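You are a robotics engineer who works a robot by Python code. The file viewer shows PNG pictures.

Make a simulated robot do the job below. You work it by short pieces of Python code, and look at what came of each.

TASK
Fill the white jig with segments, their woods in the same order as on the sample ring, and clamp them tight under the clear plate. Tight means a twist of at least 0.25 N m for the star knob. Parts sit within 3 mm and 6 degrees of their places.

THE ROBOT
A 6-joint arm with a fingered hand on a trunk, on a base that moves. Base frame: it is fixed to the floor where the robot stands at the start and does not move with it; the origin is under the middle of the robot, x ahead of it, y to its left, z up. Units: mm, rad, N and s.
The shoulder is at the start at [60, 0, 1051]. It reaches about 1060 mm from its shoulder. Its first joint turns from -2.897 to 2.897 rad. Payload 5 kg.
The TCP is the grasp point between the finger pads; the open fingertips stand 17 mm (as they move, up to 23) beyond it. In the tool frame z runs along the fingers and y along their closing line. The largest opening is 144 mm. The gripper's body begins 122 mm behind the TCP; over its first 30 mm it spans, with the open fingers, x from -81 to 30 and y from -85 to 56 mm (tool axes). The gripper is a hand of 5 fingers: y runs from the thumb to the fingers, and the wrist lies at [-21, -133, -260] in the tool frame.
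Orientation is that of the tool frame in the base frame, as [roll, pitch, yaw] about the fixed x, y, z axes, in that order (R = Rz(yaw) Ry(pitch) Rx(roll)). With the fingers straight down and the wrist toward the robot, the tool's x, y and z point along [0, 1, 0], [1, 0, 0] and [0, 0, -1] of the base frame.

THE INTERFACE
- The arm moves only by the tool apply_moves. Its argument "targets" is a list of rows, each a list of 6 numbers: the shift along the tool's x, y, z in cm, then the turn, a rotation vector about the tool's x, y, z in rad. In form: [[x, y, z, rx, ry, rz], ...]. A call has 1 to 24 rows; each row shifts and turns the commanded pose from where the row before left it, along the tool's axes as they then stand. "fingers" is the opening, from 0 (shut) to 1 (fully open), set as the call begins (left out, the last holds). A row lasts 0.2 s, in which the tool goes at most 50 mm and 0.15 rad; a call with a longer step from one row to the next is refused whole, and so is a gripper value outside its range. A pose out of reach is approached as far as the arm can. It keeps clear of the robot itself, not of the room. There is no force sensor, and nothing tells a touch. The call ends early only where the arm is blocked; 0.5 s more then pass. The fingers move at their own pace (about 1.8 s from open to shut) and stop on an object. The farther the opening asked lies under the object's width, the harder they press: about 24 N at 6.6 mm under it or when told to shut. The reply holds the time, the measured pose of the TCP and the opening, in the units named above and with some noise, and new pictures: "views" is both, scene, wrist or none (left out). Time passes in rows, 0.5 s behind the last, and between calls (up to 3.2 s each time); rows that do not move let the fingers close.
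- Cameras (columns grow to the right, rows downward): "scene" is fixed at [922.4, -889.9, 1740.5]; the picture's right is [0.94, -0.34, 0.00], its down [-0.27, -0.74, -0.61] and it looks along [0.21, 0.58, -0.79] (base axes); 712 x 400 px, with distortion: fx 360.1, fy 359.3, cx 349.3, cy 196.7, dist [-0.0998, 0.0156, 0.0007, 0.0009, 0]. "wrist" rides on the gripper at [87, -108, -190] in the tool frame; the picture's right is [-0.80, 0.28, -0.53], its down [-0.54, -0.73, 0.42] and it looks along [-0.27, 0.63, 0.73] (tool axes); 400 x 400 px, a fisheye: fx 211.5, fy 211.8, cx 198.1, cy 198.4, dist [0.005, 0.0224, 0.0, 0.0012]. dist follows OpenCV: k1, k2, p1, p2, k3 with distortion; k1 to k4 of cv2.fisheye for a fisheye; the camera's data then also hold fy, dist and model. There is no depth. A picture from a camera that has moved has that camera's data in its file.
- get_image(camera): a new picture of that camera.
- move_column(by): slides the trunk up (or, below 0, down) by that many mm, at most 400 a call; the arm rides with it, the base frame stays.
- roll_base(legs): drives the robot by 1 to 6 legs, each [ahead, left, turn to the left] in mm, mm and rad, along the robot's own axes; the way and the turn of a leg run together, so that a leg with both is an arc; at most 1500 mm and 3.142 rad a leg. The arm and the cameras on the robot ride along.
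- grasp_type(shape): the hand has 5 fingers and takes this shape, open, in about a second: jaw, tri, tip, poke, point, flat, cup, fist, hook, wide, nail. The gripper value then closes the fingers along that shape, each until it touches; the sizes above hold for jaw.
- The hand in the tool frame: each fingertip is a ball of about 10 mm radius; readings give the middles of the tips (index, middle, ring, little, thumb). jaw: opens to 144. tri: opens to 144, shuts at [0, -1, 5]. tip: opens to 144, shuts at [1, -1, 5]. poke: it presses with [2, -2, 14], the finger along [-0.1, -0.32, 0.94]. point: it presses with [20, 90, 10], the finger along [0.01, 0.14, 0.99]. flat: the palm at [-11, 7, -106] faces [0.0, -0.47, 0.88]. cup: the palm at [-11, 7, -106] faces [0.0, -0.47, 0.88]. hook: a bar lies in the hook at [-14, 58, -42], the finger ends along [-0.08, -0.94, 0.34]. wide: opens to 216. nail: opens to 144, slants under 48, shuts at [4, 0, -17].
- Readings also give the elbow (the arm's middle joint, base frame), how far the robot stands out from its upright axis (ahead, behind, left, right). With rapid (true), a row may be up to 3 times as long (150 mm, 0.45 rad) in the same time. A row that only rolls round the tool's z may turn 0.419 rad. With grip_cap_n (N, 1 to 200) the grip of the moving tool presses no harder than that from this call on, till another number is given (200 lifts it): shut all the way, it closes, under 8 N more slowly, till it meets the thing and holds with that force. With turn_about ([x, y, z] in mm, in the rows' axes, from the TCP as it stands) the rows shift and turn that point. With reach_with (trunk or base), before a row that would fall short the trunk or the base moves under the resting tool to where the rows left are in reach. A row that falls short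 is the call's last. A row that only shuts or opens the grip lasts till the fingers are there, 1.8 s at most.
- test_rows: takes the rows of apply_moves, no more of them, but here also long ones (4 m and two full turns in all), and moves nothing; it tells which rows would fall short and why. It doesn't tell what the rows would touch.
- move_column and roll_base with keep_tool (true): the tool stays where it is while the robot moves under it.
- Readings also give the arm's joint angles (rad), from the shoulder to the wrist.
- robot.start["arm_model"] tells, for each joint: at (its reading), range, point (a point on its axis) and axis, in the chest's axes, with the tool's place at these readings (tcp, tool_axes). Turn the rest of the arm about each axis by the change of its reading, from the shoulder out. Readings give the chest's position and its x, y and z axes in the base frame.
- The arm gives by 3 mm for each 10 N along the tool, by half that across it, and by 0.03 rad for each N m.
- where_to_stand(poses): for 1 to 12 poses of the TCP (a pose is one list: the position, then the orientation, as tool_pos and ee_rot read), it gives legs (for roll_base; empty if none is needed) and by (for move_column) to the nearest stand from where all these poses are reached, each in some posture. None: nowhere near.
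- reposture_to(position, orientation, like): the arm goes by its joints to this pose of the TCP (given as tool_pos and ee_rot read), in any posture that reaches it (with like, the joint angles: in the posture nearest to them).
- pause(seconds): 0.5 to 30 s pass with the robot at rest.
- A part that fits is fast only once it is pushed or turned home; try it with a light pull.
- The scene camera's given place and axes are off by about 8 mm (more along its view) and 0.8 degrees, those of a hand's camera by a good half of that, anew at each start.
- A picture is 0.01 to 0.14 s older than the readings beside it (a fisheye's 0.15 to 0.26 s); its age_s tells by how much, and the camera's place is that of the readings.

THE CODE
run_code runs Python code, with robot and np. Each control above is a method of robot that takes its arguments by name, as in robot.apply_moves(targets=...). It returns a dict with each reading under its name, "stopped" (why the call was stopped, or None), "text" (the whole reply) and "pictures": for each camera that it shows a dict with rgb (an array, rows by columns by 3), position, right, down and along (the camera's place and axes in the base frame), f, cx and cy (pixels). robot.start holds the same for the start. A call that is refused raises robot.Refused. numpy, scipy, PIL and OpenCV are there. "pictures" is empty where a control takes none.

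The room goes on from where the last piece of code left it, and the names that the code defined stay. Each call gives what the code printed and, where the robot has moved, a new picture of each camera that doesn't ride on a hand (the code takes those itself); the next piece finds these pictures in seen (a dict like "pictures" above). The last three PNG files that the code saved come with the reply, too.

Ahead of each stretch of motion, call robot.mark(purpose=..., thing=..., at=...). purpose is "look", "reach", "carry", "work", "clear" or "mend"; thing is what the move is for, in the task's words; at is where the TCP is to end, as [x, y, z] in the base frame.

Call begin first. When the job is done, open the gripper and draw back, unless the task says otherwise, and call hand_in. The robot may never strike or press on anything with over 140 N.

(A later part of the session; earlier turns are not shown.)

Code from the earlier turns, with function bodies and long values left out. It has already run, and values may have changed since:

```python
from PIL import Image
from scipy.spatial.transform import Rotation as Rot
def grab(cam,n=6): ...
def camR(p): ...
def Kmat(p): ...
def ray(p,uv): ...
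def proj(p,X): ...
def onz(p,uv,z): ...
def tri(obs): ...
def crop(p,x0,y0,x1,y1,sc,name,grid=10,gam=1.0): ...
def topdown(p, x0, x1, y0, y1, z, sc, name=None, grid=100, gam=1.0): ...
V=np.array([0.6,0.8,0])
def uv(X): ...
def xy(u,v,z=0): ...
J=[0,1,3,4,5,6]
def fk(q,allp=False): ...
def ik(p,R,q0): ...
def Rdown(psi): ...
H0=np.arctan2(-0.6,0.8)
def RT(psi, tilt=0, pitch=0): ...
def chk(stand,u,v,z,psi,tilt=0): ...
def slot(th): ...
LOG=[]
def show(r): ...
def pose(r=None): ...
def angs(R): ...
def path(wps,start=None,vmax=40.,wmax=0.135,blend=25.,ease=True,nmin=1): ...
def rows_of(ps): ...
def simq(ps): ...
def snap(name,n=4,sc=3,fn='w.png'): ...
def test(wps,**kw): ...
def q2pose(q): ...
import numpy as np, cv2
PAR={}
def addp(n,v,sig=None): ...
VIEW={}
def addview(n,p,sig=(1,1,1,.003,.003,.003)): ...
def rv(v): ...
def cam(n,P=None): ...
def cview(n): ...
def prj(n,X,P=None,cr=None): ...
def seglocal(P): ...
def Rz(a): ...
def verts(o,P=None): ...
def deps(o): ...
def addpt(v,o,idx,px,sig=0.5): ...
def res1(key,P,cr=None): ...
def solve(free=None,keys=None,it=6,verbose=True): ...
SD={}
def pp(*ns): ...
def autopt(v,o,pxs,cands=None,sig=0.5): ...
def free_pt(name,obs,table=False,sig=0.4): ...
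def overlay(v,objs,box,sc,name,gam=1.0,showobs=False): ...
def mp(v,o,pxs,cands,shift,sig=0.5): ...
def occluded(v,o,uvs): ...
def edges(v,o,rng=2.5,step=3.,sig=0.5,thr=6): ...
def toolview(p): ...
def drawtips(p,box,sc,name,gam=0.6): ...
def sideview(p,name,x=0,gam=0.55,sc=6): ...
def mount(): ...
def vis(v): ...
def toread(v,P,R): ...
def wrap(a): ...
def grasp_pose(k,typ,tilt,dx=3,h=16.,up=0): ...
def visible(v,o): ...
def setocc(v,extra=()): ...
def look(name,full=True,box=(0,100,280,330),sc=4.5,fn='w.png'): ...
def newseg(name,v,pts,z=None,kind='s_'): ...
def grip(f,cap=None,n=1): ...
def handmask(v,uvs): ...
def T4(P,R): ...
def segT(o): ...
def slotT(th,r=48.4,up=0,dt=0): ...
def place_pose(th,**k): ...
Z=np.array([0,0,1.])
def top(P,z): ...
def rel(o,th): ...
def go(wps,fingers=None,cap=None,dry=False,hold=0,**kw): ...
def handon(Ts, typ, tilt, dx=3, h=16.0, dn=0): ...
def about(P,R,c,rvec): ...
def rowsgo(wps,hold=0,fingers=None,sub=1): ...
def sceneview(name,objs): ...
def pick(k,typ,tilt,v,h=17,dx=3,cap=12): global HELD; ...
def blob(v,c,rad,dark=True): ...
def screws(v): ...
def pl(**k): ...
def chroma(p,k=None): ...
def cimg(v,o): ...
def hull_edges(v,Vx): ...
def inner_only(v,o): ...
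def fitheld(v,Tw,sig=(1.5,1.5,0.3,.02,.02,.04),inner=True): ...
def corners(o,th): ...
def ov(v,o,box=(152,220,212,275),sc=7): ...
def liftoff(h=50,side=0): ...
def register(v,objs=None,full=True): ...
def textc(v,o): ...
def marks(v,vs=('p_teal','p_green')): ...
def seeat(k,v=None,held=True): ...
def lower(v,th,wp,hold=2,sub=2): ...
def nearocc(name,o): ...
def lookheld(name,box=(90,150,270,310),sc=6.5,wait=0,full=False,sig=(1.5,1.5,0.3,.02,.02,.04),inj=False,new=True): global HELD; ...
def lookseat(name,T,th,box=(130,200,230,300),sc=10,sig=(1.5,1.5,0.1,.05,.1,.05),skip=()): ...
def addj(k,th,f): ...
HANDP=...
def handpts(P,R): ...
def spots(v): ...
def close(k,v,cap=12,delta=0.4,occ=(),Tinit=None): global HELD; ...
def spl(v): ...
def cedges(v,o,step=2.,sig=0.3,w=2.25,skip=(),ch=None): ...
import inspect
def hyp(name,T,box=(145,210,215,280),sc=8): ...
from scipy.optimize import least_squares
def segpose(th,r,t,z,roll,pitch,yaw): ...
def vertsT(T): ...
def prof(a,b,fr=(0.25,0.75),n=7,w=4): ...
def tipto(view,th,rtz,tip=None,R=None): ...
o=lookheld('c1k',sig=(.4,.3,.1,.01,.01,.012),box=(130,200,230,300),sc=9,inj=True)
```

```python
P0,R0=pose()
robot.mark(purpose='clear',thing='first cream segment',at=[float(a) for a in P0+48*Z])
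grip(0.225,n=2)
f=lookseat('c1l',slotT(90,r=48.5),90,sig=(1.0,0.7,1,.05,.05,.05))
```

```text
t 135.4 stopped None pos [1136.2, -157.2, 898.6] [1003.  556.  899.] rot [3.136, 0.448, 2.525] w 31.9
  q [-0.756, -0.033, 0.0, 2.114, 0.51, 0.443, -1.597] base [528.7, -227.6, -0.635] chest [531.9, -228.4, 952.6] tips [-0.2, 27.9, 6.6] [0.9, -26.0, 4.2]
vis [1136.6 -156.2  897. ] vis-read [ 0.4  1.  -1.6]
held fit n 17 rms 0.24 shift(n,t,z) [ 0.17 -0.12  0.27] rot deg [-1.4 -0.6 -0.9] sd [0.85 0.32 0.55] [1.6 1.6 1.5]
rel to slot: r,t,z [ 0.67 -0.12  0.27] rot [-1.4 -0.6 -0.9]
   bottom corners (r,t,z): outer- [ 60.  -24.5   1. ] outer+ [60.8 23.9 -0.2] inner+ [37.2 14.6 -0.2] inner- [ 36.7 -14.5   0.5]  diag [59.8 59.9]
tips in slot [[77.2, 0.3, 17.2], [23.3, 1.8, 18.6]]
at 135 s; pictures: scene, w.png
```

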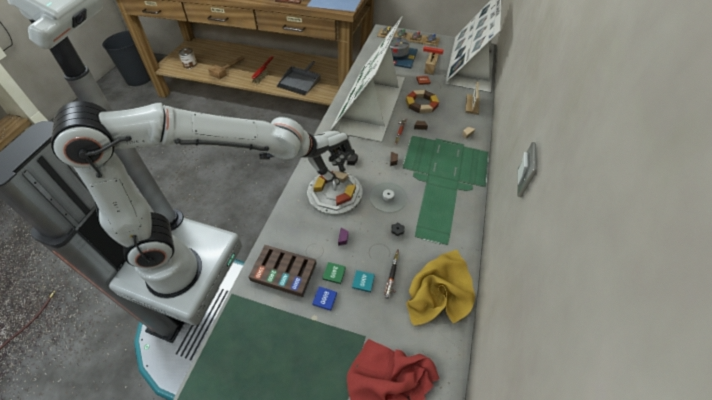

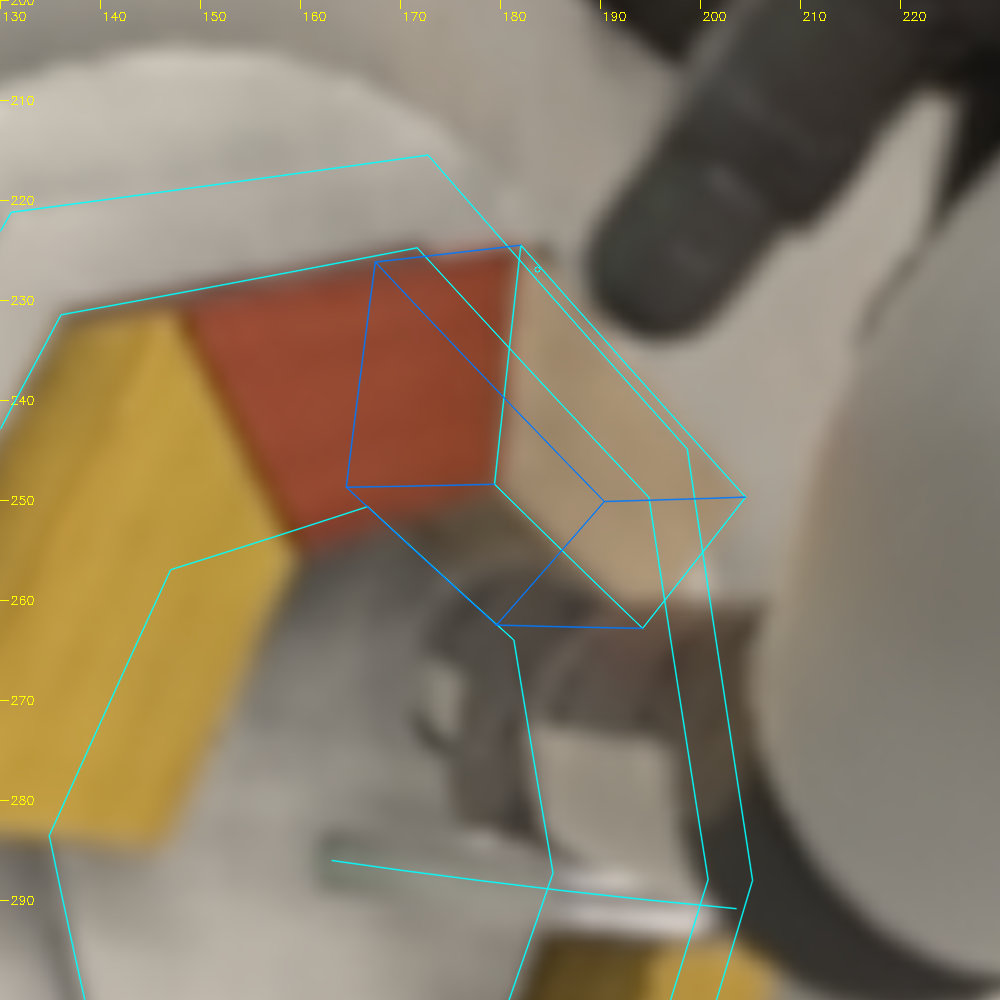

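```python
addj('c1',90,'f_c1l')
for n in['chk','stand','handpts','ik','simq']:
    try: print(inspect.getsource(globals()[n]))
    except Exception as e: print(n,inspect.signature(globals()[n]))
for k in['b1','b2','c2']:
    print(k,PAR['s_'+k].round(2),SD['s_'+k].round(2),uv(np.r_[PAR['s_'+k][:2],0]),wrap(np.degrees(PAR['s_'+k][2]-H0)))
print(PAR['p_hub'],PAR['p_knob'],[k for k in PAR if k[0]=='p'])
crop(seen['scene'],330,40,510,250,6,'c.png')
```

```text
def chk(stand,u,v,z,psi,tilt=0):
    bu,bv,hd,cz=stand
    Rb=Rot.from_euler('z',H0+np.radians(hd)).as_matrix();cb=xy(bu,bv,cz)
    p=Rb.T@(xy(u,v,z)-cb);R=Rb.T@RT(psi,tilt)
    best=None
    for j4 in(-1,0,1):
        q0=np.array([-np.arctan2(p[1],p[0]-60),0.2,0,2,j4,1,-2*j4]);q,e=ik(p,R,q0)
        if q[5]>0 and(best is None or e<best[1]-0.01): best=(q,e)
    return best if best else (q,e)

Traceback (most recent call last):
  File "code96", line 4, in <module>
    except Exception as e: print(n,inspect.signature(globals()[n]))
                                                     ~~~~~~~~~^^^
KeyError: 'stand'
at 135 s; pictures: none, as the robot has not moved
```

```python
for k in['b1','b2','c2']:
    print(k,PAR['s_'+k].round(2),SD['s_'+k].round(2),uv(np.r_[PAR['s_'+k][:2],0]),wrap(np.degrees(PAR['s_'+k][2]-H0)))
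print(PAR['p_hub'],PAR['p_knob'],[k for k in PAR if k[0]=='p'])
print(robot.start['arm_model'])
crop(seen['scene'],330,40,510,250,6,'c.png')
```

```text
b1 [1339.19 -127.23    2.71] [0.42 0.36 0.01] [1148.  702.    0.] -167.92605452267935
b2 [ 1.50075e+03  1.34000e+00 -1.94000e+00] [2.87 2.08 0.12] [1200.  902.    0.] -74.1556643694973
c2 [ 1.64886e+03 -8.58100e+01 -1.22000e+00] [3.04 3.23 0.13] [1371.  921.    0.] -32.920441257225036
[1260.80210276 -266.85666257  880.82086629] [1237.38191049 -391.25794025  881.4229132 ] ['p_knob', 'p_hub', 'p_ti1', 'p_tt1', 'p_ti2', 'p_tt2', 'p_teal', 'p_green']
{'at': [1.07739, -0.11921, 0.0, 1.94674, 0.29793, 1.26117, -1.67587], 'range': [[-2.86234, 2.86234], [-1.46608, 2.05949], [0.0, 0.0], [0.03491, 2.56563], [-2.86234, 2.86234], [-2.86234, 2.86234], [-3.00197, 3.00197]], 'point': [[59.8, 0.3, -171.4], [59.8, 0.4, 0.3], [53.8, 11.5, 105.6], [58.2, 3.4, 356.1], [123.1, -117.2, 360.7], [250.9, -354.9, 290.0], [293.1, -354.9, 234.1]], 'axis': [[0.0002, -0.0004, -1.0], [0.8807, 0.4737, 0.0], [0.0, 0.0, 0.0], [0.8807, 0.4737, 0.0], [0.4582, -0.8519, -0.2536], [0.9887, -0.0907, 0.1191], [0.602, -0.0003, -0.7985]], 'slides': [False, False, False, False, False, False, False], 'tcp': [384.3, -333.7, 29.8], 'tool_axes': [[0.0, 1.0, -0.0004], [1.0, 0.0, 0.0002], [0.0002, -0.0004, -1.0]]}
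at 135 s; pictures: c.png
```

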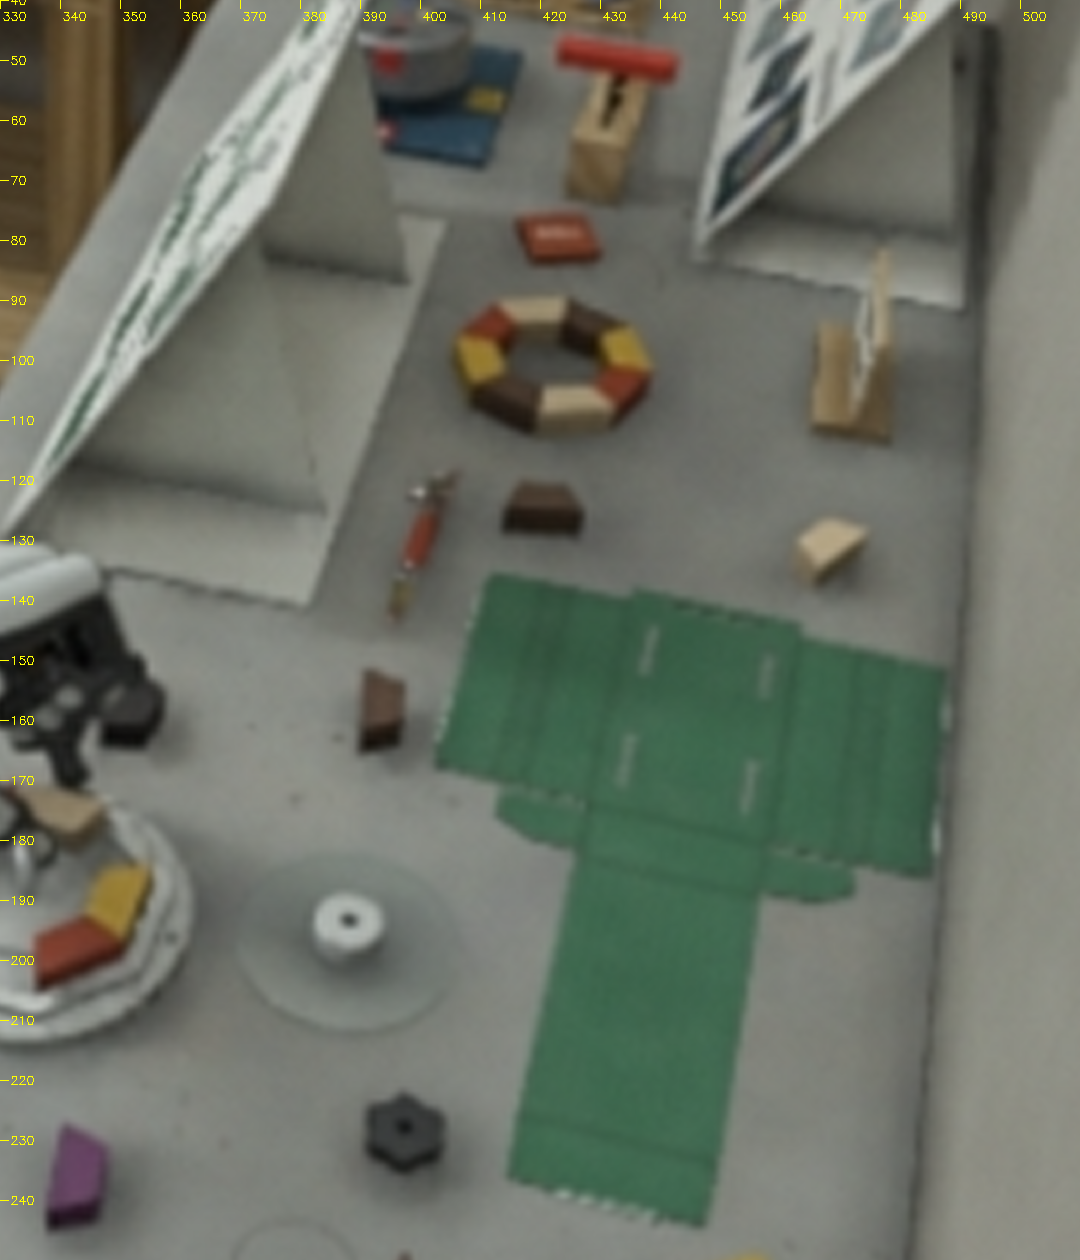

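```python
print(HANDP)
def easel_d(X):
    # X: n x 3 in uv frame; prism with triangle section (902,860),(1053,1112),(1094,860), v in[797,1150]
    tri_=np.array([[900,860],[1050,1114],[1062,1114],[1096,860]],np.float32)
    d2=np.array([max(0,-cv2.pointPolygonTest(tri_,(float(x[0]),float(x[2])),True)) for x in X]);dv=np.maximum(0,np.maximum(797-X[:,1],X[:,1]-1180))
    return np.hypot(d2,dv)
def armpts(stand,q):
    bu,bv,hd,cz=stand;Rb=Rot.from_euler('z',H0+np.radians(hd)).as_matrix();cb=xy(bu,bv,cz)
    P,R,pts=fk(q,True);pts=[cb+Rb@p for p in pts]
    segs=[(pts[1],pts[2],65),(pts[2],pts[3],55),(pts[3],pts[4],50),(pts[4],pts[5],50)]
    return [(np.array([uv(a+(b-a)*t) for t in np.linspace(0,1,10)]),r) for a,b,r in segs],cb+Rb@P,Rb@R
def ev(stand,u,v,z,psi,tilt):
    q,e=chk(stand,u,v,z,psi,tilt);s,P,R=armpts(stand,q)
    da=min(easel_d(X).min()-r for X,r in s);h=handpts(P,R);dh=easel_d(h).min();dw=1465-max(h[:,0].max(),max(X[:,0].max()+r for X,r in s))
    return 'e%.0f q%s arm%.0f hand%.0f wall%.0f'%(e,q[J].round(2),da,dh,dw)
T={'b1 I':(1148,702,884,192,25),'b1 T-':(1148,702,884,12,-15),'b1 T0':(1148,702,884,12,0),'b2 T':(1200,902,884,106,23),'b2 I':(1200,902,884,-74,25),'c2 I':(1371,921,884,-33,25),'c2 T':(1371,921,884,147,23),
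'p45 I':(1041,543,900,46,25),'p-135 T':(973,475,900,46,23),'p-90 I':(1007,461,900,-89,25),'p-90 T':(1007,461,900,91,23)}
for st in[(560,130,0,952),(590,400,0,952),(590,620,0,952),(590,620,0,1050)]:
    print(st)
    for k,a in T.items(): print('  ',k,ev(st,*a))
```

```text
[[ -82   56 -100]
 [ -82    0 -150]
 [ -82  -60 -160]
 [ -82   40  -75]
 [ -70   52  -48]
 [ -70    5  -50]
 [ -48   52  -38]
 [ -25   52  -36]
 [  34   56 -100]
 [  34  -85 -150]
 [  30  -70  -60]
 [  22   55  -45]
 [ 105 -108 -190]
 [  87 -130 -200]
 [  87 -108 -215]]
(560, 130, 0, 952)
   b1 I e73 q[-0.63  1.24  0.21 -0.29  2.5   2.64] arm181 hand92 wall192
   b1 T- e0 q[-0.83  0.55  1.36 -0.51  0.68  0.76] arm136 hand66 wall240
   b1 T0 e0 q[-0.91  0.68  1.13 -0.81  1.03  0.68] arm85 hand16 wall245
   b2 T e54 q[-0.86  1.26  0.21  0.12  1.07 -1.53] arm21 hand3 wall254
   b2 I e275 q[-0.99  1.23  0.21 -1.1   2.21  1.27] arm-3 hand7 wall309
   c2 I e297 q[-0.95  1.3   0.21 -1.19  1.51  0.9 ] arm2 hand32 wall170
   c2 T e212 q[-0.69  1.32  0.21  0.45  1.22 -2.47] arm135 hand48 wall206
   p45 I e0 q[-0.96  0.12  1.93 -1.02  0.72  0.4 ] arm239 hand163 wall357
   p-135 T e0 q[-0.99 -0.15  2.21 -1.    0.71  0.44] arm327 hand233 wall423
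   p-90 I e2 q[-0.77  0.69  1.11 -1.53  2.86  0.85] arm158 hand225 wall286
   p-90 T e0 q[-0.57 -0.15  2.22  0.6   0.62 -1.87] arm385 hand279 wall413
(590, 400, 0, 952)
   b1 I e0 q[-0.36  0.8   0.97 -0.59  2.6   2.13] arm181 hand64 wall118
   b1 T- e0 q[-0.45  0.05  2.05  0.06  0.41  0.1 ] arm136 hand66 wall240
   b1 T0 e0 q[-0.6   0.09  1.97 -0.63  0.61  0.57] arm85 hand16 wall245
   b2 T e0 q[-0.6   0.55  1.37  0.49  0.92 -2.04] arm49 hand34 wall223
   b2 I e109 q[-0.84  1.17  0.3  -1.74  2.86  0.53] arm-43 hand15 wall212
   c2 I e136 q[-0.81  1.26  0.21 -1.37  1.9   0.52] arm-50 hand139 wall97
   c2 T e90 q[-0.45  1.25  0.21  0.2   1.81 -2.76] arm129 hand129 wall87
   p45 I e0 q[-0.44 -0.48  2.49 -0.38  0.45 -0.42] arm239 hand163 wall357
   p-135 T e25 q[-0.21 -0.72  2.57 -0.04  0.71 -1.  ] arm318 hand229 wall407
   p-90 I e0 q[-0.41  0.18  1.85 -1.19  2.15  1.14] arm156 hand224 wall284
   p-90 T e0 q[ 0.26 -0.39  2.42  0.47  1.31 -2.74] arm385 hand279 wall413
(590, 620, 0, 952)
   b1 I e0 q[-0.03  0.65  1.22 -0.86  2.65  1.72] arm133 hand64 wall118
   b1 T- e0 q[ 0.08 -0.07  2.18  0.58  0.66 -0.93] arm136 hand66 wall240
   b1 T0 e0 q[-0.09 -0.12  2.2   0.05  0.5  -0.38] arm85 hand16 wall245
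   b2 T e0 q[-0.25  0.29  1.74  0.56  1.1  -2.5 ] arm36 hand34 wall223
   b2 I e8 q[-0.63  1.01  0.61 -1.84  2.86  0.34] arm-25 hand72 wall133
   c2 I e35 q[-0.6   1.24  0.21 -1.46  2.05  0.23] arm-55 hand212 wall34
   c2 T e47 q[-0.18  1.27  0.14 -0.13  2.36  3.  ] arm44 hand160 wall29
   p45 I e0 q[ 0.44 -0.48  2.49  0.6   0.8  -2.13] arm239 hand163 wall357
   p-135 T e0 q[ 0.82 -0.51  2.5   0.52  1.15 -2.5 ] arm255 hand233 wall423
   p-90 I e0 q[ 0.06  0.07  1.98 -1.24  1.8   0.99] arm155 hand224 wall284
   p-90 T e0 q[ 0.81 -0.04  2.11  0.17  1.72  2.99] arm255 hand279 wall413
(590, 620, 0, 1050)
   b1 I e0 q[-0.03  0.74  1.32 -0.59  2.28  1.96] arm153 hand64 wall118
   b1 T- e0 q[ 0.08  0.1   2.27  1.04  0.48 -1.33] arm136 hand66 wall240
   b1 T0 e0 q[-0.09  0.04  2.3   0.39  0.2  -0.58] arm85 hand16 wall245
   b2 T e0 q[-0.25  0.42  1.83  0.75  0.94 -2.68] arm45 hand34 wall223
   b2 I e0 q[-0.63  1.09  0.69 -1.5   2.51  0.73] arm13 hand78 wall126
   c2 I e24 q[-0.6   1.36  0.21 -1.4   1.95  0.36] arm-43 hand224 wall25
   c2 T e37 q[-0.18  1.38  0.17 -0.06  2.23  3.  ] arm44 hand172 wall14
   p45 I e16 q[ 0.44 -0.25  2.57  0.97  0.63 -2.48] arm243 hand169 wall345
   p-135 T e19 q[ 0.82 -0.26  2.57  0.74  0.96 -2.72] arm294 hand244 wall412
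   p-90 I e0 q[ 0.06  0.21  2.08 -1.16  1.56  1.25] arm156 hand224 wall284
   p-90 T e0 q[0.81 0.11 2.21 0.31 1.47 2.92] arm294 hand279 wall413
at 135 s; pictures: none, as the robot has not moved
```

```python
ims=[robot.get_image(camera='scene')['pictures']['scene']['rgb'].astype(np.float32) for i in range(8)]
img=np.mean(ims,0)
Pv,Rv=vis('c1l')
box=(295,115,375,205);sc=12
c=cv2.resize(img[box[1]:box[3],box[0]:box[2]],None,fx=sc,fy=sc,interpolation=cv2.INTER_LANCZOS4);c=(255*(np.clip(c,0,255)/255)**0.6).astype(np.uint8)
# thumb link hypotheses from wrist picture rays
def wray(px):
    o=cam('c1l')[0];X=onz(cview('c1l'),px,900.) if False else None
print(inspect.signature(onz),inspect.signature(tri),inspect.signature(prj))
def dr(c,X,col,name='S'):
    q=(prj(name,np.array(X))+0.5-np.array(box[:2]))*sc
    for a in q: cv2.circle(c,tuple(np.int32(a)),3,col,-1)
dr(c,[Pv+Rv@np.array([0,-26-s,4-s]) for s in np.arange(0,61,10)],(255,0,0))
dr(c,[Pv+Rv@np.array([0,28+0.5*s,6-s]) for s in np.arange(0,61,10)],(0,255,0))
dr(c,[np.r_[PAR['jig'][:2],z] for z in(880,900,926)],(0,255,255))
Image.fromarray(c).save('c.png')
p=VIEW['c1l'];crop(p,150,170,330,350,5,'w.png',gam=0.6)
```

```text
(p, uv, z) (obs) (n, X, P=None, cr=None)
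at 135 s; pictures: c.png, w.png
```

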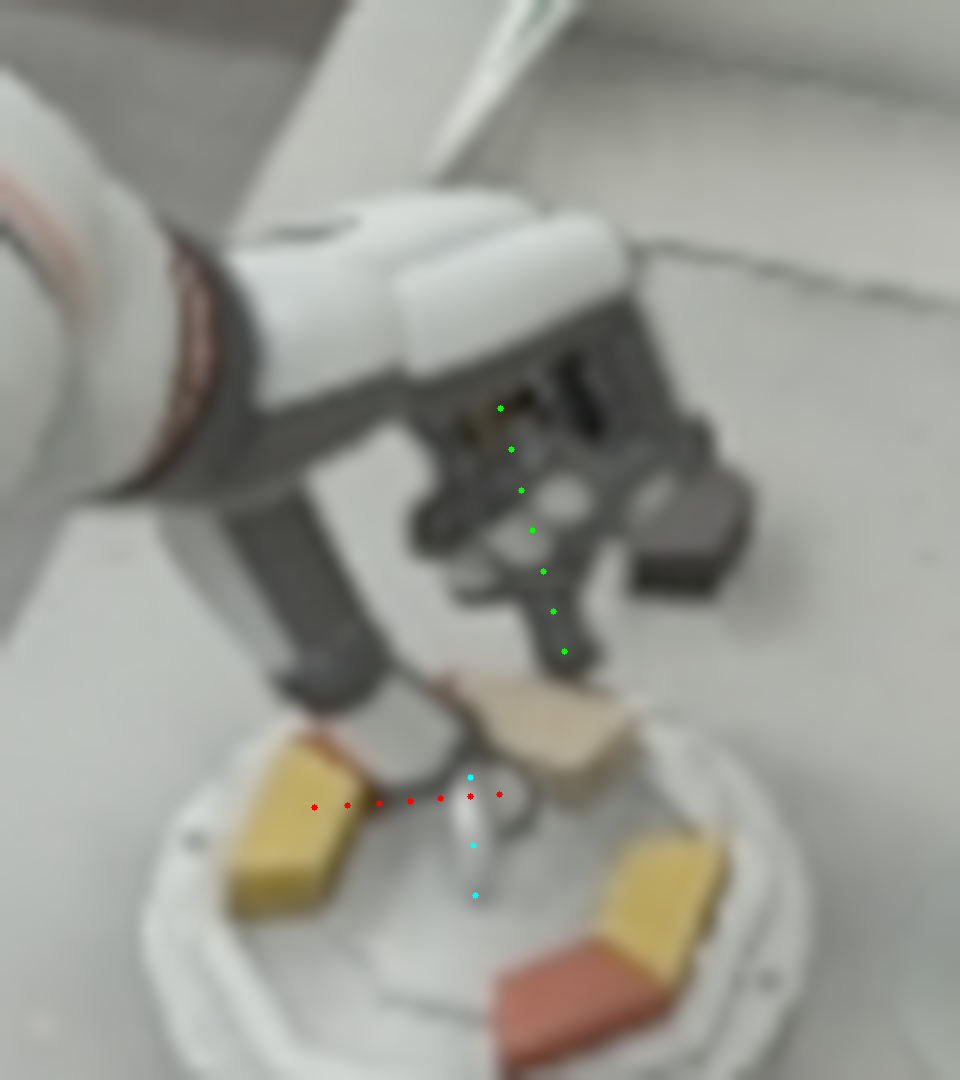

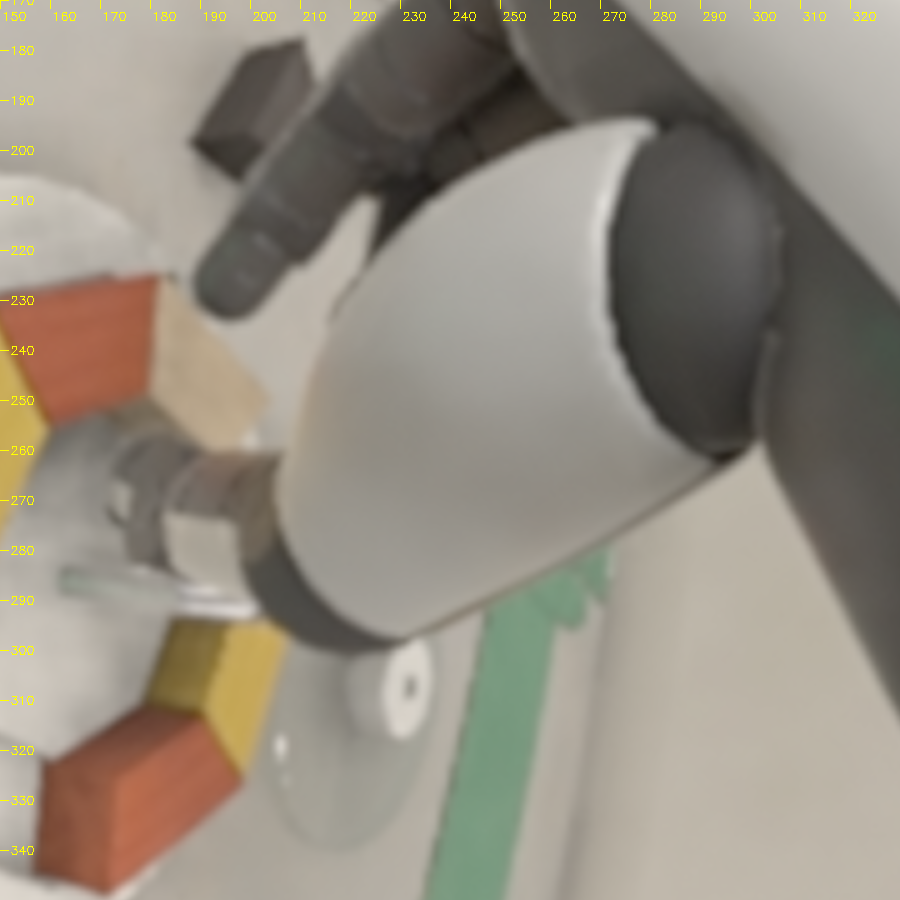

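```python
def tool3(a,b):
    r=least_squares(lambda X:np.r_[prj('S',X[None])[0]-a,prj('c1l',X[None])[0]-b],Pv+30*Z);return (Rv.T@(r.x-Pv)).round(0),r.fun.round(1)
f=lambda x,y:np.array([x/12+295-.5,y/12+115-.5])
print('tip',tool3(f(500,795),[181,270]))
print('ip',tool3(f(470,765),[186,274]))
print('mid',tool3(f(410,730),[195,275]))
print('mcp',tool3(f(335,675),[217,277]))
print('meta',tool3(f(235,540),[255,240]))
for st in[(600,450,0,952),(620,550,0,952),(620,620,0,1050),(620,700,0,1150),(620,800,0,1180)]:
    print(st)
    for psi,t in[(-33,25),(-33,12),(-33,0),(-33,-20),(147,23),(147,35),(147,45)]: print('  ',psi,t,ev(st,1371,921,884,psi,t))
```

```text
tip (array([ -1., -29.,   3.]), array([-0.3,  0.6,  0.2, -0.1]))
ip (array([ -1., -36., -12.]), array([-0.6,  1.4,  0.4, -0.3]))
mid (array([  2., -42., -34.]), array([-0.2,  0.6,  0.1, -0.1]))
mcp (array([  2., -49., -68.]), array([ 0.2, -0.8, -0.1,  0.1]))
meta (array([  11.,  -38., -111.]), array([ 0.1, -2.4, -0.3,  0.3]))
(600, 450, 0, 952)
   -33 25 e106 q[-0.77  1.25  0.21 -1.41  1.97  0.44] arm-50 hand159 wall79
   -33 12 e68 q[-0.75  1.23  0.21 -1.28  1.86  0.6 ] arm-50 hand169 wall64
   -33 0 e31 q[-0.73  1.22  0.21 -1.17  1.75  0.74] arm-50 hand178 wall50
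   -33 -20 e0 q[-0.7   0.86  0.89 -0.95  1.14  1.33] arm-10 hand171 wall45
   147 23 e69 q[-0.4   1.25  0.21  0.13  1.93 -2.84] arm112 hand143 wall63
   147 35 e37 q[-0.36  1.27  0.21  0.27  1.86 -2.95] arm126 hand160 wall51
   147 45 e15 q[-0.34  1.37  0.05  0.37  1.85 -3.  ] arm135 hand173 wall44
(620, 550, 0, 952)
   -33 25 e49 q[-0.7   1.24  0.21 -1.49  2.1   0.28] arm-55 hand203 wall42
   -33 12 e12 q[-0.67  1.21  0.21 -1.33  1.99  0.44] arm-55 hand213 wall26
   -33 0 e0 q[-0.64  0.88  0.79 -1.07  1.52  0.9 ] arm5 hand203 wall29
   -33 -20 e0 q[-0.59  0.59  1.33 -0.93  0.9   1.45] arm12 hand171 wall45
   147 23 e33 q[-0.29  1.23  0.21 -0.    2.16 -3.  ] arm69 hand174 wall20
   147 35 e25 q[-0.27  1.34  0.03  0.13  2.12 -3.  ] arm79 hand190 wall14
   147 45 e0 q[-0.22  0.99  0.75  0.41  1.81  2.96] arm105 hand184 wall24
(620, 620, 0, 1050)
   -33 25 e6 q[-0.62  1.36  0.21 -1.44  2.03  0.33] arm-51 hand240 wall12
   -33 12 e0 q[-0.59  0.97  0.87 -1.14  1.51  0.86] arm48 hand224 wall18
   -33 0 e0 q[-0.56  0.79  1.19 -1.03  1.16  1.17] arm63 hand203 wall29
   -33 -20 e0 q[-0.5   0.6   1.58 -1.05  0.62  1.72] arm41 hand171 wall45
   147 23 e18 q[-0.2   1.43  0.07 -0.13  2.33  3.  ] arm43 hand191 wall-12
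   147 35 e0 q[-0.16  1.11  0.72  0.24  1.87  2.94] arm75 hand192 wall4
   147 45 e0 q[-0.12  1.02  0.94  0.44  1.74  2.76] arm97 hand184 wall24
(620, 700, 0, 1150)
   -33 25 e0 q[-0.53  1.15  0.84 -1.25  1.55  0.78] arm76 hand246 wall7
   -33 12 e0 q[-0.49  0.94  1.18 -1.13  1.18  1.12] arm98 hand224 wall18
   -33 0 e0 q[-0.45  0.81  1.42 -1.09  0.87  1.41] arm94 hand203 wall29
   -33 -20 e0 q[-0.37  0.68  1.72 -1.44  0.4   2.18] arm60 hand171 wall45
   147 23 e0 q[-0.1   1.36  0.44 -0.02  2.05  2.95] arm31 hand202 wall-23
   147 35 e0 q[-0.05  1.19  0.81  0.25  1.81  2.77] arm90 hand192 wall4
   147 45 e0 q[-0.01  1.15  0.96  0.41  1.74  2.58] arm105 hand184 wall24
(620, 800, 0, 1180)
   -33 25 e0 q[-0.4   1.03  1.14 -1.24  1.29  0.94] arm110 hand246 wall7
   -33 12 e0 q[-0.35  0.88  1.39 -1.16  0.97  1.22] arm115 hand224 wall18
   -33 0 e0 q[-0.3   0.78  1.58 -1.18  0.67  1.51] arm106 hand203 wall29
   -33 -20 e0 q[-0.19  0.69  1.82 -1.88  0.27  2.56] arm67 hand171 wall45
   147 23 e0 q[ 0.03  1.37  0.49 -0.09  2.09  2.79] arm34 hand202 wall-23
   147 35 e0 q[0.09 1.25 0.77 0.15 1.91 2.62] arm79 hand192 wall4
   147 45 e0 q[0.13 1.23 0.89 0.29 1.86 2.44] arm88 hand184 wall24
at 135 s; pictures: none, as the robot has not moved
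```

```python
def ok(stand,u,v,z,psi,tilt):
    q,e=chk(stand,u,v,z,psi,tilt);s,P,R=armpts(stand,q)
    da=min(easel_d(X).min()-r for X,r in s);qq=q[J]
    return e<0.5 and qq[1]>(-0.42 if abs(qq[0])<0.6 else -0.35) and 0.45<qq[2]<2.5 and 0.33<qq[4]<2.7 and abs(qq[5])<2.88 and abs(qq[3])<2.6 and da>28
T={'b1I+':(1148,702,884,192,25),'b1T-':(1148,702,884,12,-20),'b2T+':(1200,902,884,106,23),'b2I+':(1200,902,884,-74,25),'c2I-':(1371,921,884,-33,-25),'c2I+':(1371,921,884,-33,16),
'45I+':(1041,543,900,46,25),'-135T+':(973,475,900,46,23),'-135T-':(973,475,900,46,-20),'-90I-':(1007,461,900,-89,-25),'-90I+':(1007,461,900,-89,16)}
CZ=[880,952,1020,1090,1160]
import time;t0=time.time()
print(' '*12,' '.join('%7s'%k for k in T))
for bu in(560,600,630):
  for bv in(330,400,470,540,620):
    print('%-12s'%str((bu,bv)),' '.join('%7s'%''.join('X' if ok((bu,bv,0,cz),*a) else '.' for cz in CZ) for a in T.values()))
print(time.time()-t0)
```

```text
b1I+    b1T-    b2T+    b2I+    c2I-    c2I+    45I+  -135T+  -135T-   -90I-   -90I+
(560, 330)     ..XXX   XX...   XXXXX   .....   .....   .....   XX...   .....   XXXXX   XXXX.   XXXXX
(560, 400)     ..XXX   XX...   XXXXX   .....   .....   .....   .X...   .....   XXXXX   XXXX.   XXXXX
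(560, 470)     ..XXX   XXX.X   XXXXX   .....   .....   .....   .....   .....   XXXXX   .X...   XXXXX
(560, 540)     ..XXX   XXXXX   XXXXX   .....   ....X   .....   .....   .....   XXXXX   .....   XXXXX
(560, 620)     ..XXX   XXXXX   XXXXX   .....   ....X   .....   .X...   .....   XXXXX   .....   XXXXX
(600, 330)     .XXXX   XX...   XXXXX   .....   .....   .....   .....   .....   XXX..   XXXX.   XXXXX
(600, 400)     .XXXX   XX...   XXXXX   .....   .....   .....   .....   .....   XXX..   .....   XXXXX
(600, 470)     .XXXX   XXX.X   XXXXX   .....   ....X   .....   .....   .....   XXXXX   .....   XXXXX
(600, 540)     .XXXX   XXXXX   XXXXX   .....   ...XX   .....   .....   .....   XXXXX   .....   XXXXX
(600, 620)     .XXXX   XXXXX   XXXX.   ...XX   ...XX   ....X   .....   .....   XXXXX   .....   XXXXX
(630, 330)     .XXXX   XX...   XXXXX   .....   .....   .....   .....   .....   .....   XXXX.   XXXXX
(630, 400)     .XXXX   XX...   XXXXX   .....   ....X   .....   .....   .....   .X...   .....   XXXXX
(630, 470)     .XXXX   XX..X   XXXXX   .....   ...XX   .....   .....   .....   XXXX.   .....   XXXXX
(630, 540)     .XXXX   XXXXX   XXXXX   .....   ...XX   .....   .....   .....   XXXXX   .....   XXXXX
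(630, 620)     .XXXX   XXXXX   XXXX.   ..XXX   ...XX   ...XX   .....   .....   XXXXX   .....   XXXXX
121.3849229812622
at 135 s; pictures: none, as the robot has not moved
```

```python
T={'b2T+':(1200,902,884,106,23),'45T+':(1041,543,900,-134,23),'b1I+':(1148,702,884,-168,25),'-135I+':(973,475,900,-134,25),'c2I+':(1371,921,884,-33,17),'c2up':(1330,900,980,-33,17),'-90I+':(1007,461,900,-89,17)}
for st in[(610,620,0,1090),(610,660,0,1090),(610,660,0,1150),(610,700,0,1090)]:
    print(st)
    for k,a in T.items(): print('  ',k,ev(st,*a))
print(LOG[-1]['stands out'],robot.start.get('stands out'))
print('idx dip',tool3(f(580,590),[208,210]),'pip',tool3(f(600,500),[232,180]))
```

```text
(610, 620, 0, 1090)
   b2T+ e0 q[-0.26  0.44  1.91  0.87  0.87 -2.78] arm49 hand34 wall223
   45T+ e0 q[ 0.07  0.46  1.84 -0.87  1.88  1.63] arm189 hand202 wall220
   b1I+ e0 q[-0.03  0.74  1.43 -0.49  2.11  2.04] arm166 hand64 wall118
   -135I+ e0 q[ 0.24  0.35  2.01 -0.91  1.78  1.56] arm240 hand275 wall284
   c2I+ e0 q[-0.6   1.16  0.64 -1.21  1.65  0.73] arm33 hand232 wall13
   c2up e0 q[-0.6   0.86  0.93 -1.21  1.66  0.74] arm117 hand205 wall54
   -90I+ e0 q[ 0.06  0.14  2.27 -1.13  1.3   1.51] arm156 hand218 wall304
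(610, 660, 0, 1090)
   b2T+ e0 q[-0.18  0.42  1.94  0.84  0.92 -2.85] arm48 hand34 wall223
   45T+ e0 q[ 0.15  0.47  1.82 -0.91  1.87  1.58] arm184 hand202 wall220
   b1I+ e0 q[ 0.03  0.73  1.43 -0.54  2.12  1.98] arm159 hand64 wall118
   -135I+ e0 q[ 0.32  0.38  1.97 -0.96  1.76  1.51] arm235 hand275 wall284
   c2I+ e0 q[-0.55  1.05  0.85 -1.18  1.52  0.82] arm58 hand232 wall13
   c2up e0 q[-0.55  0.78  1.08 -1.19  1.56  0.78] arm126 hand205 wall54
   -90I+ e0 q[ 0.17  0.15  2.26 -1.16  1.25  1.47] arm156 hand218 wall304
(610, 660, 0, 1150)
   b2T+ e0 q[-0.18  0.54  1.95  0.97  0.86 -2.99] arm49 hand34 wall223
   45T+ e0 q[ 0.15  0.57  1.83 -0.84  1.72  1.69] arm190 hand202 wall220
   b1I+ e0 q[ 0.03  0.83  1.44 -0.47  1.98  2.04] arm173 hand64 wall118
   -135I+ e0 q[ 0.32  0.49  1.98 -0.9   1.61  1.63] arm240 hand275 wall284
   c2I+ e0 q[-0.55  1.12  0.86 -1.17  1.43  0.91] arm76 hand232 wall13
   c2up e0 q[-0.55  0.83  1.14 -1.17  1.45  0.9 ] arm142 hand205 wall54
   -90I+ e0 q[ 0.17  0.29  2.27 -1.19  1.12  1.65] arm156 hand218 wall304
(610, 700, 0, 1090)
   b2T+ e0 q[-0.1   0.41  1.96  0.79  0.98 -2.91] arm46 hand34 wall223
   45T+ e0 q[ 0.22  0.48  1.8  -0.95  1.86  1.53] arm179 hand202 wall220
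   b1I+ e0 q[ 0.09  0.74  1.42 -0.6   2.15  1.91] arm151 hand64 wall118
   -135I+ e0 q[ 0.4   0.41  1.93 -1.    1.75  1.46] arm230 hand275 wall284
   c2I+ e0 q[-0.5   0.96  1.   -1.16  1.42  0.87] arm70 hand232 wall13
   c2up e0 q[-0.5   0.71  1.19 -1.17  1.47  0.81] arm132 hand205 wall54
   -90I+ e0 q[ 0.26  0.17  2.23 -1.18  1.19  1.44] arm156 hand218 wall304
[492.0, 319.0, 478.0, 319.0] [492.0, 319.0, 319.0, 423.0]
idx dip (array([-4., 48., -5.]), array([ 0.2, -1.9, -0.5,  0.5])) pip (array([ -8.,  82., -32.]), array([-0.9, -7.9, -1.9,  2.4]))
at 135 s; pictures: none, as the robot has not moved
```

```python
bx,by,bh=LOG[-1]['robot x, y, heading'];print(uv([bx,by,0]),bh-H0)
for tp in[(1140,690,1010,88,24),(1170,720,1000,92,23)]:
    print(tp)
    for s in np.linspace(0,1,6): print('  ',ev((560+50*s,135+515*s,0,1092),*tp))
```

```text
[560. 135.   0.] 0.008501108793284362
(1140, 690, 1010, 88, 24)
   e0 q[-0.78  0.52  1.45  0.26  0.54 -1.33] arm166 hand49 wall279
   e0 q[-0.65  0.32  1.74  0.51  0.51 -1.65] arm166 hand49 wall279
   e0 q[-0.49  0.15  1.96  0.69  0.58 -1.98] arm166 hand49 wall279
   e0 q[-0.28  0.03  2.11  0.75  0.73 -2.26] arm166 hand49 wall279
   e0 q[-0.03 -0.04  2.19  0.71  0.92 -2.52] arm166 hand49 wall279
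   e0 q[ 0.23 -0.04  2.19  0.61  1.14 -2.76] arm166 hand49 wall279
(1170, 720, 1000, 92, 23)
   e0 q[-0.76  0.67  1.23  0.29  0.67 -1.46] arm146 hand39 wall250
   e0 q[-0.64  0.46  1.57  0.51  0.62 -1.74] arm146 hand39 wall250
   e0 q[-0.49  0.29  1.8   0.67  0.66 -2.03] arm146 hand39 wall250
   e0 q[-0.3   0.17  1.97  0.72  0.78 -2.29] arm146 hand39 wall250
   e0 q[-0.08  0.09  2.07  0.69  0.94 -2.52] arm146 hand39 wall250
   e0 q[ 0.16  0.07  2.08  0.6   1.14 -2.74] arm146 hand39 wall250
at 135 s; pictures: none, as the robot has not moved
```

```python
P0,R0=pose()
robot.mark(purpose='clear',thing='first cream segment',at=[float(a) for a in P0+140*Z])
r=robot.move_column(by=140);show(r)
p=snap('c1m',n=4,fn=None)
Pg,Rg=grasp_pose('b2','T',23,h=18,up=0)
robot.mark(purpose='reach',thing='far brown segment',at=[float(a) for a in Pg])
go([(xy(1140,670,1025),RT(88,24))],fingers=0.31)
p=snap('mid1',n=4,fn=None);crop(p,0,0,400,400,2.5,'w.png')
```

```text
t 137.7 stopped None pos [1134.9, -158.6, 1038.3] [1003.  554. 1038.] rot [3.134, 0.445, 2.527] w 31.4
  q [-0.756, -0.037, 0.0, 2.112, 0.51, 0.449, -1.6] base [528.7, -227.6, -0.635] chest [531.3, -228.5, 1089.5] tips [-0.2, 27.9, 6.6] [0.7, -27.7, 4.4]
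rows 6 ikerr 0.0 max dq [0.   0.11 0.14 0.06 0.03 0.06] qend [-0.75  0.46  1.5   0.28  0.57 -1.37] reach ok
t 139.5 stopped None pos [1314.9, -146.6, 1025.6] [1140.  672. 1026.] rot [3.14, 0.418, 2.463] w 40.4
  q [-0.749, 0.457, 0.0, 1.494, 0.276, 0.569, -1.367] base [528.7, -227.6, -0.635] chest [532.1, -228.2, 1090.8] tips [-0.6, 30.4, 5.3] [-0.8, -34.0, 4.3]
  err [0.9 1.4 0.6] [ 0.1  -0.01  0.03] angs [88.03, 23.95, -0.08]
at 139 s; pictures: scene, w.png
```

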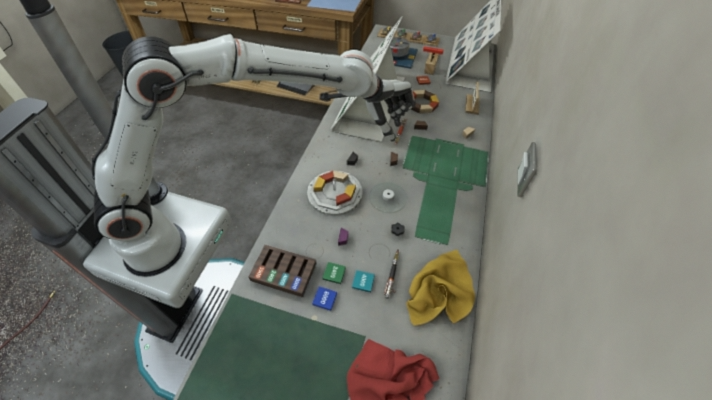

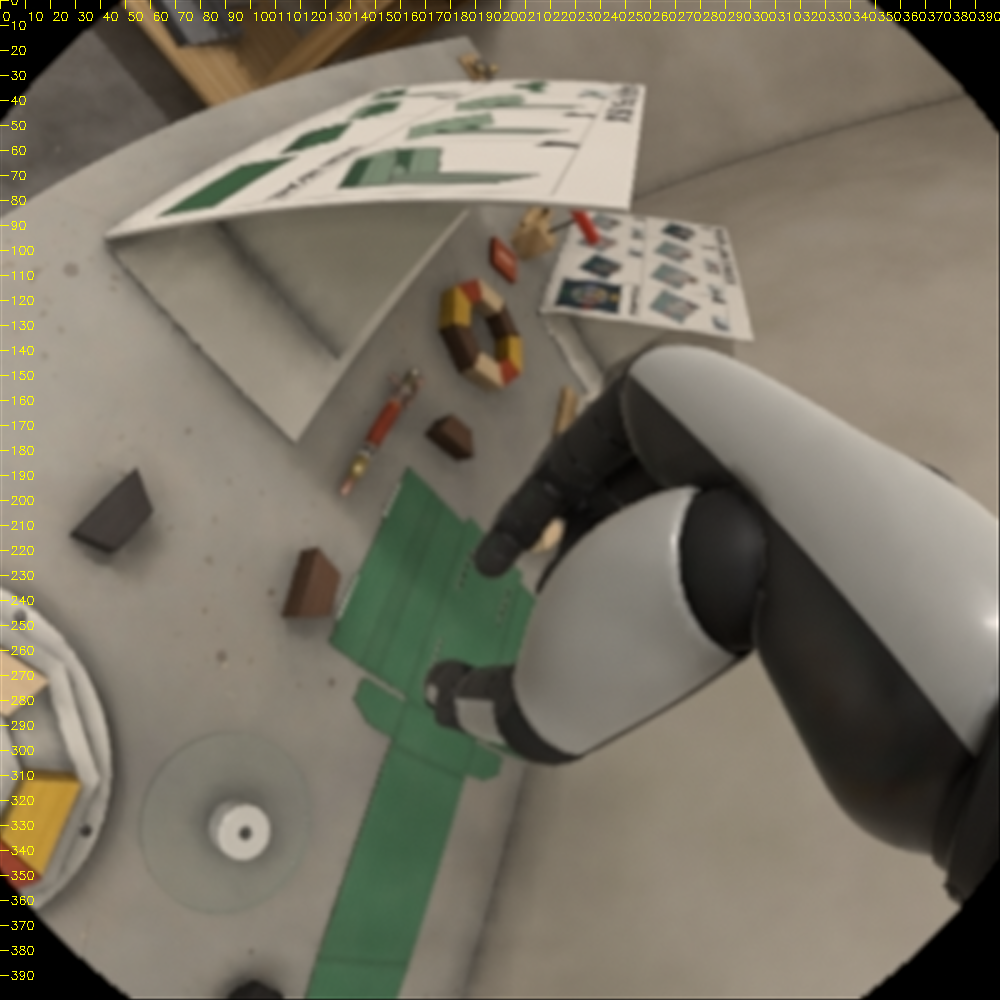

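```python
p=snap('mid1',n=8,fn=None);addview('mid1',p);objs=register('mid1',full=True)
a=p['rgb'].astype(float)
def col(x,y,k=1): return a[y-k:y+k+1,x-k:x+k+1].mean((0,1))
for n,(x,y),(bx_,by_) in[('b1',(129,234),(122,205)),('b2',(182,173),(192,165)),('sample',(186,138),(192,158)),('black',(47,205),(45,178))]:
    print(n,col(x,y).round(0),col(bx_,by_).round(0),(col(x,y)/col(bx_,by_)).round(2))
for k in['b1','b2','c2']: print(k,PAR['s_'+k].round(2),SD['s_'+k].round(2),uv(np.r_[PAR['s_'+k][:2],0]),wrap(np.degrees(PAR['s_'+k][2]-H0)))
cv=cview('mid1')
for n,px in[('front',(42.5,94.5)),('back',(118,176))]: print(n,uv(onz(cv,px,862)))
for n,px in[('wall',(205,310)),('wall',(200,350)),('wall',(196,390))]: print(n,uv(onz(cv,px,860.4)))
overlay('mid1',['s_b1','s_b2','s_c2'],(100,100,240,260),7,'w.png',showobs=False,gam=0.7);
```

```text
{'s_b1': 23, 'j_y1': 21}
n 13437 rms 0.376 mad 0.225
vis-read [ 0.   2.2 -1.3] [0.09 0.11 0.22] sd [0.65 0.71 0.56]
b1 [99. 73. 55.] [159. 149. 136.] [0.62 0.49 0.41]
b2 [79. 58. 43.] [112. 105.  93.] [0.7  0.55 0.47]
sample [62. 45. 33.] [98. 91. 80.] [0.63 0.49 0.41]
black [73. 67. 62.] [173. 162. 147.] [0.42 0.41 0.42]
b1 [1339.21 -127.15    2.71] [0.39 0.34 0.01] [1148.  702.    0.] -167.89214214468177
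b2 [1500.92    1.52   -1.94] [2.86 2.07 0.12] [1200.  902.    0.] -74.15092814713707
c2 [ 1.64907e+03 -8.56600e+01 -1.22000e+00] [3.04 3.23 0.13] [1371.  921.    0.] -32.917735557289774
Traceback (most recent call last):
  File "code105", line 8, in <module>
    for n,px in[('front',(42.5,94.5)),('back',(118,176))]: print(n,uv(onz(cv,px,862)))
                                                                   ~~^^^^^^^^^^^^^^^^
  File "code6", line 3, in uv
    def uv(X): X=np.array(X);return np.round([X@U,X@V,X[2]],0)
                                                      ~^^^
IndexError: index 2 is out of bounds for axis 0 with size 1
at 139 s; pictures: none, as the robot has not moved
```

```python
for n,px in[('front',(42.5,94.5)),('back',(118,176))]: print(n,uv(onz(cv,px,862)[0]))
for n,px in[('wall',(208,310)),('wall',(202,350)),('wall',(196,390))]: print(n,uv(onz(cv,px,860.4)[0]))
im1=overlay('mid1',['s_b1','s_b2','s_c2'],(100,100,240,260),7,'w.png',showobs=False,gam=0.7)
crop(p,170,280,250,400,7,'c.png')
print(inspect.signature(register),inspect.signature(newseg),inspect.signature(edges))
```

```text
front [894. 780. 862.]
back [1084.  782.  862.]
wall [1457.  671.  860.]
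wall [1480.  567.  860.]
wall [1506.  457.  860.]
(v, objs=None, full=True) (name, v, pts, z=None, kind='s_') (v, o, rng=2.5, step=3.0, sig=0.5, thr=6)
at 139 s; pictures: w.png, c.png
```

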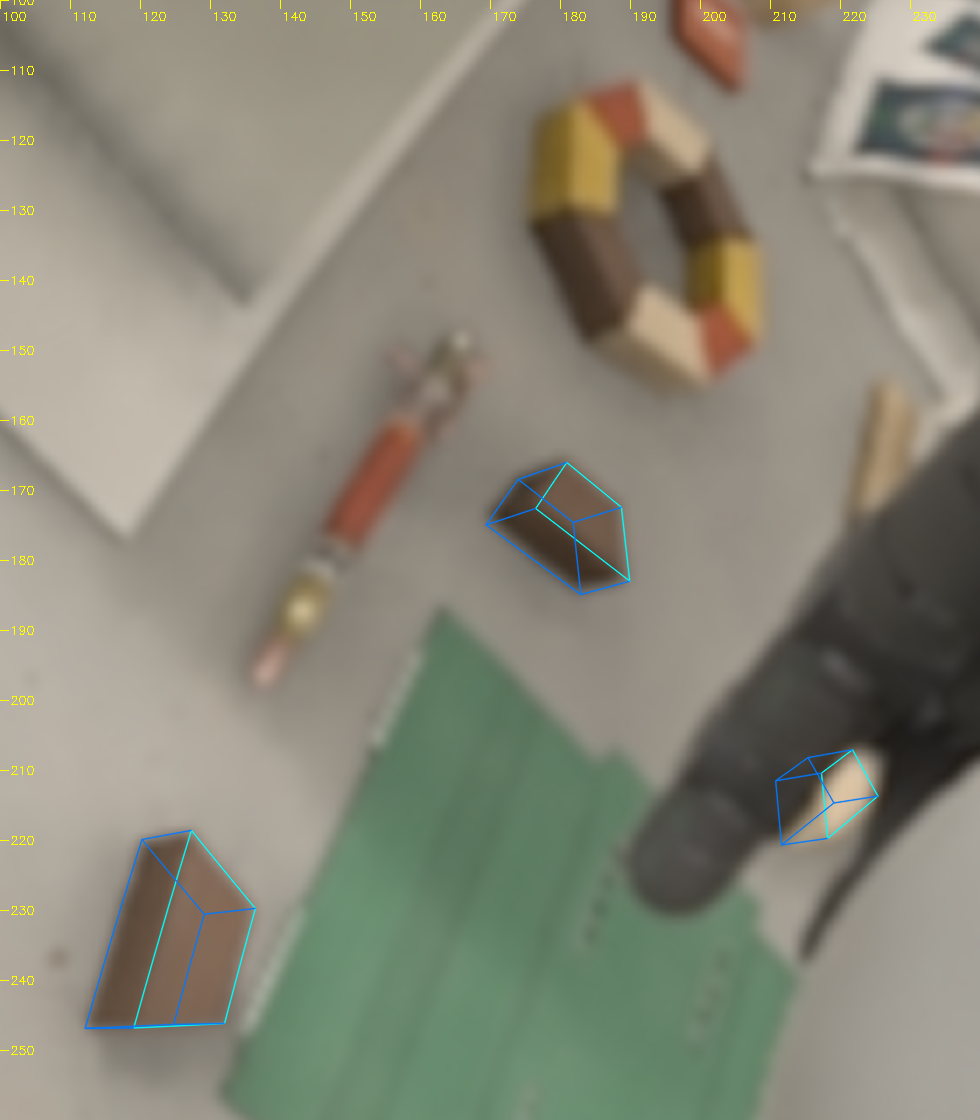

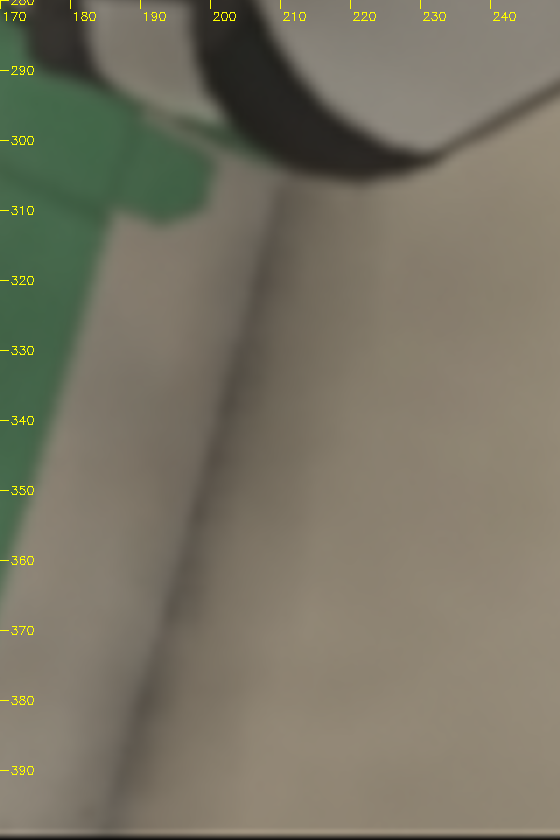

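```python
for px in[(208.5,310),(199.3,350),(190.5,380),(185,397)]: print('edge',uv(onz(cv,px,860.4)[0]))
c0=np.array(cv['position'])
def onv(cv,px,v):
    c0=np.array(cv['position']);d=onz(cv,px,800.)[0]-c0
    return c0+d*(v-c0@V)/(d@V)
def ray(name,px):
    cv=cview(name);c0=np.array(cv['position'])
    r=least_squares(lambda a:prj(name,(c0+200*(np.array(cv['along'])+a[0]*np.array(cv['right'])+a[1]*np.array(cv['down'])))[None])[0]-px,[0,0])
    d=np.array(cv['along'])+r.x[0]*np.array(cv['right'])+r.x[1]*np.array(cv['down']);return c0,d/np.linalg.norm(d)
for px in[(43,94.5),(100,85),(150,81),(200,81),(251.5,83)]:
    c0,d=ray('mid1',np.array(px));print('card edge',uv(c0+d*(780-c0@V)/(d@V)))
# top corner by two views
print(prj('S',np.array([xy(1053,780,1109),xy(894,780,862),xy(1084,782,862)])))
for px in[(87,88.5),(135,143),(186,84)]:
    c0,d=ray('mid1',np.array(px));print('strut',uv(c0+d*(862-c0[2])/d[2]))
for k in['b2']:
    edges('mid1','s_'+k,rng=2.5,step=2);solve(it=2);print(PAR['s_'+k],SD['s_'+k],wrap(np.degrees(PAR['s_'+k][2]-H0)))
Pg,Rg=grasp_pose('b2','T',23,h=18);print(handpts(Pg,Rg));print('cam',uv(Pg+Rg@[87,-108,-190]),'wrist',uv(Pg+Rg@[-21,-133,-260]))
crop(seen['scene'],300,0,480,170,6,'c.png')
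```

```text
edge [1459.  672.  860.]
edge [1467.  565.  860.]
edge [1468.  485.  860.]
edge [1467.  439.  860.]
card edge [895. 780. 864.]
card edge [955. 780. 970.]
card edge [ 990.  780. 1031.]
card edge [1018.  780. 1079.]
card edge [1042.  780. 1125.]
[[376.63411122  79.15331976]
 [330.06638766 129.81986549]
 [380.88247104 140.75324197]]
strut [930. 861. 862.]
strut [1072.  866.  862.]
strut [1070. 1196.  862.]
n 13455 rms 0.375 mad 0.226
[1500.2647856     2.65708011   -1.96225811] [1.16165858 0.91692685 0.03938462] -75.55921054701794
[[1215.  965. 1008.]
 [1210.  906. 1054.]
 [1221.  847. 1063.]
 [1229.  952.  985.]
 [1225.  964.  955.]
 [1236.  918.  957.]
 [1209.  960.  937.]
 [1190.  955.  926.]
 [1112.  939.  962.]
 [1128.  797. 1008.]
 [1162.  822.  927.]
 [1143.  946.  916.]
 [1055.  755. 1017.]
 [1073.  737. 1034.]
 [1062.  757. 1047.]]
cam [1071.  759. 1024.] wrist [1147.  753. 1131.]
at 139 s; pictures: c.png
```

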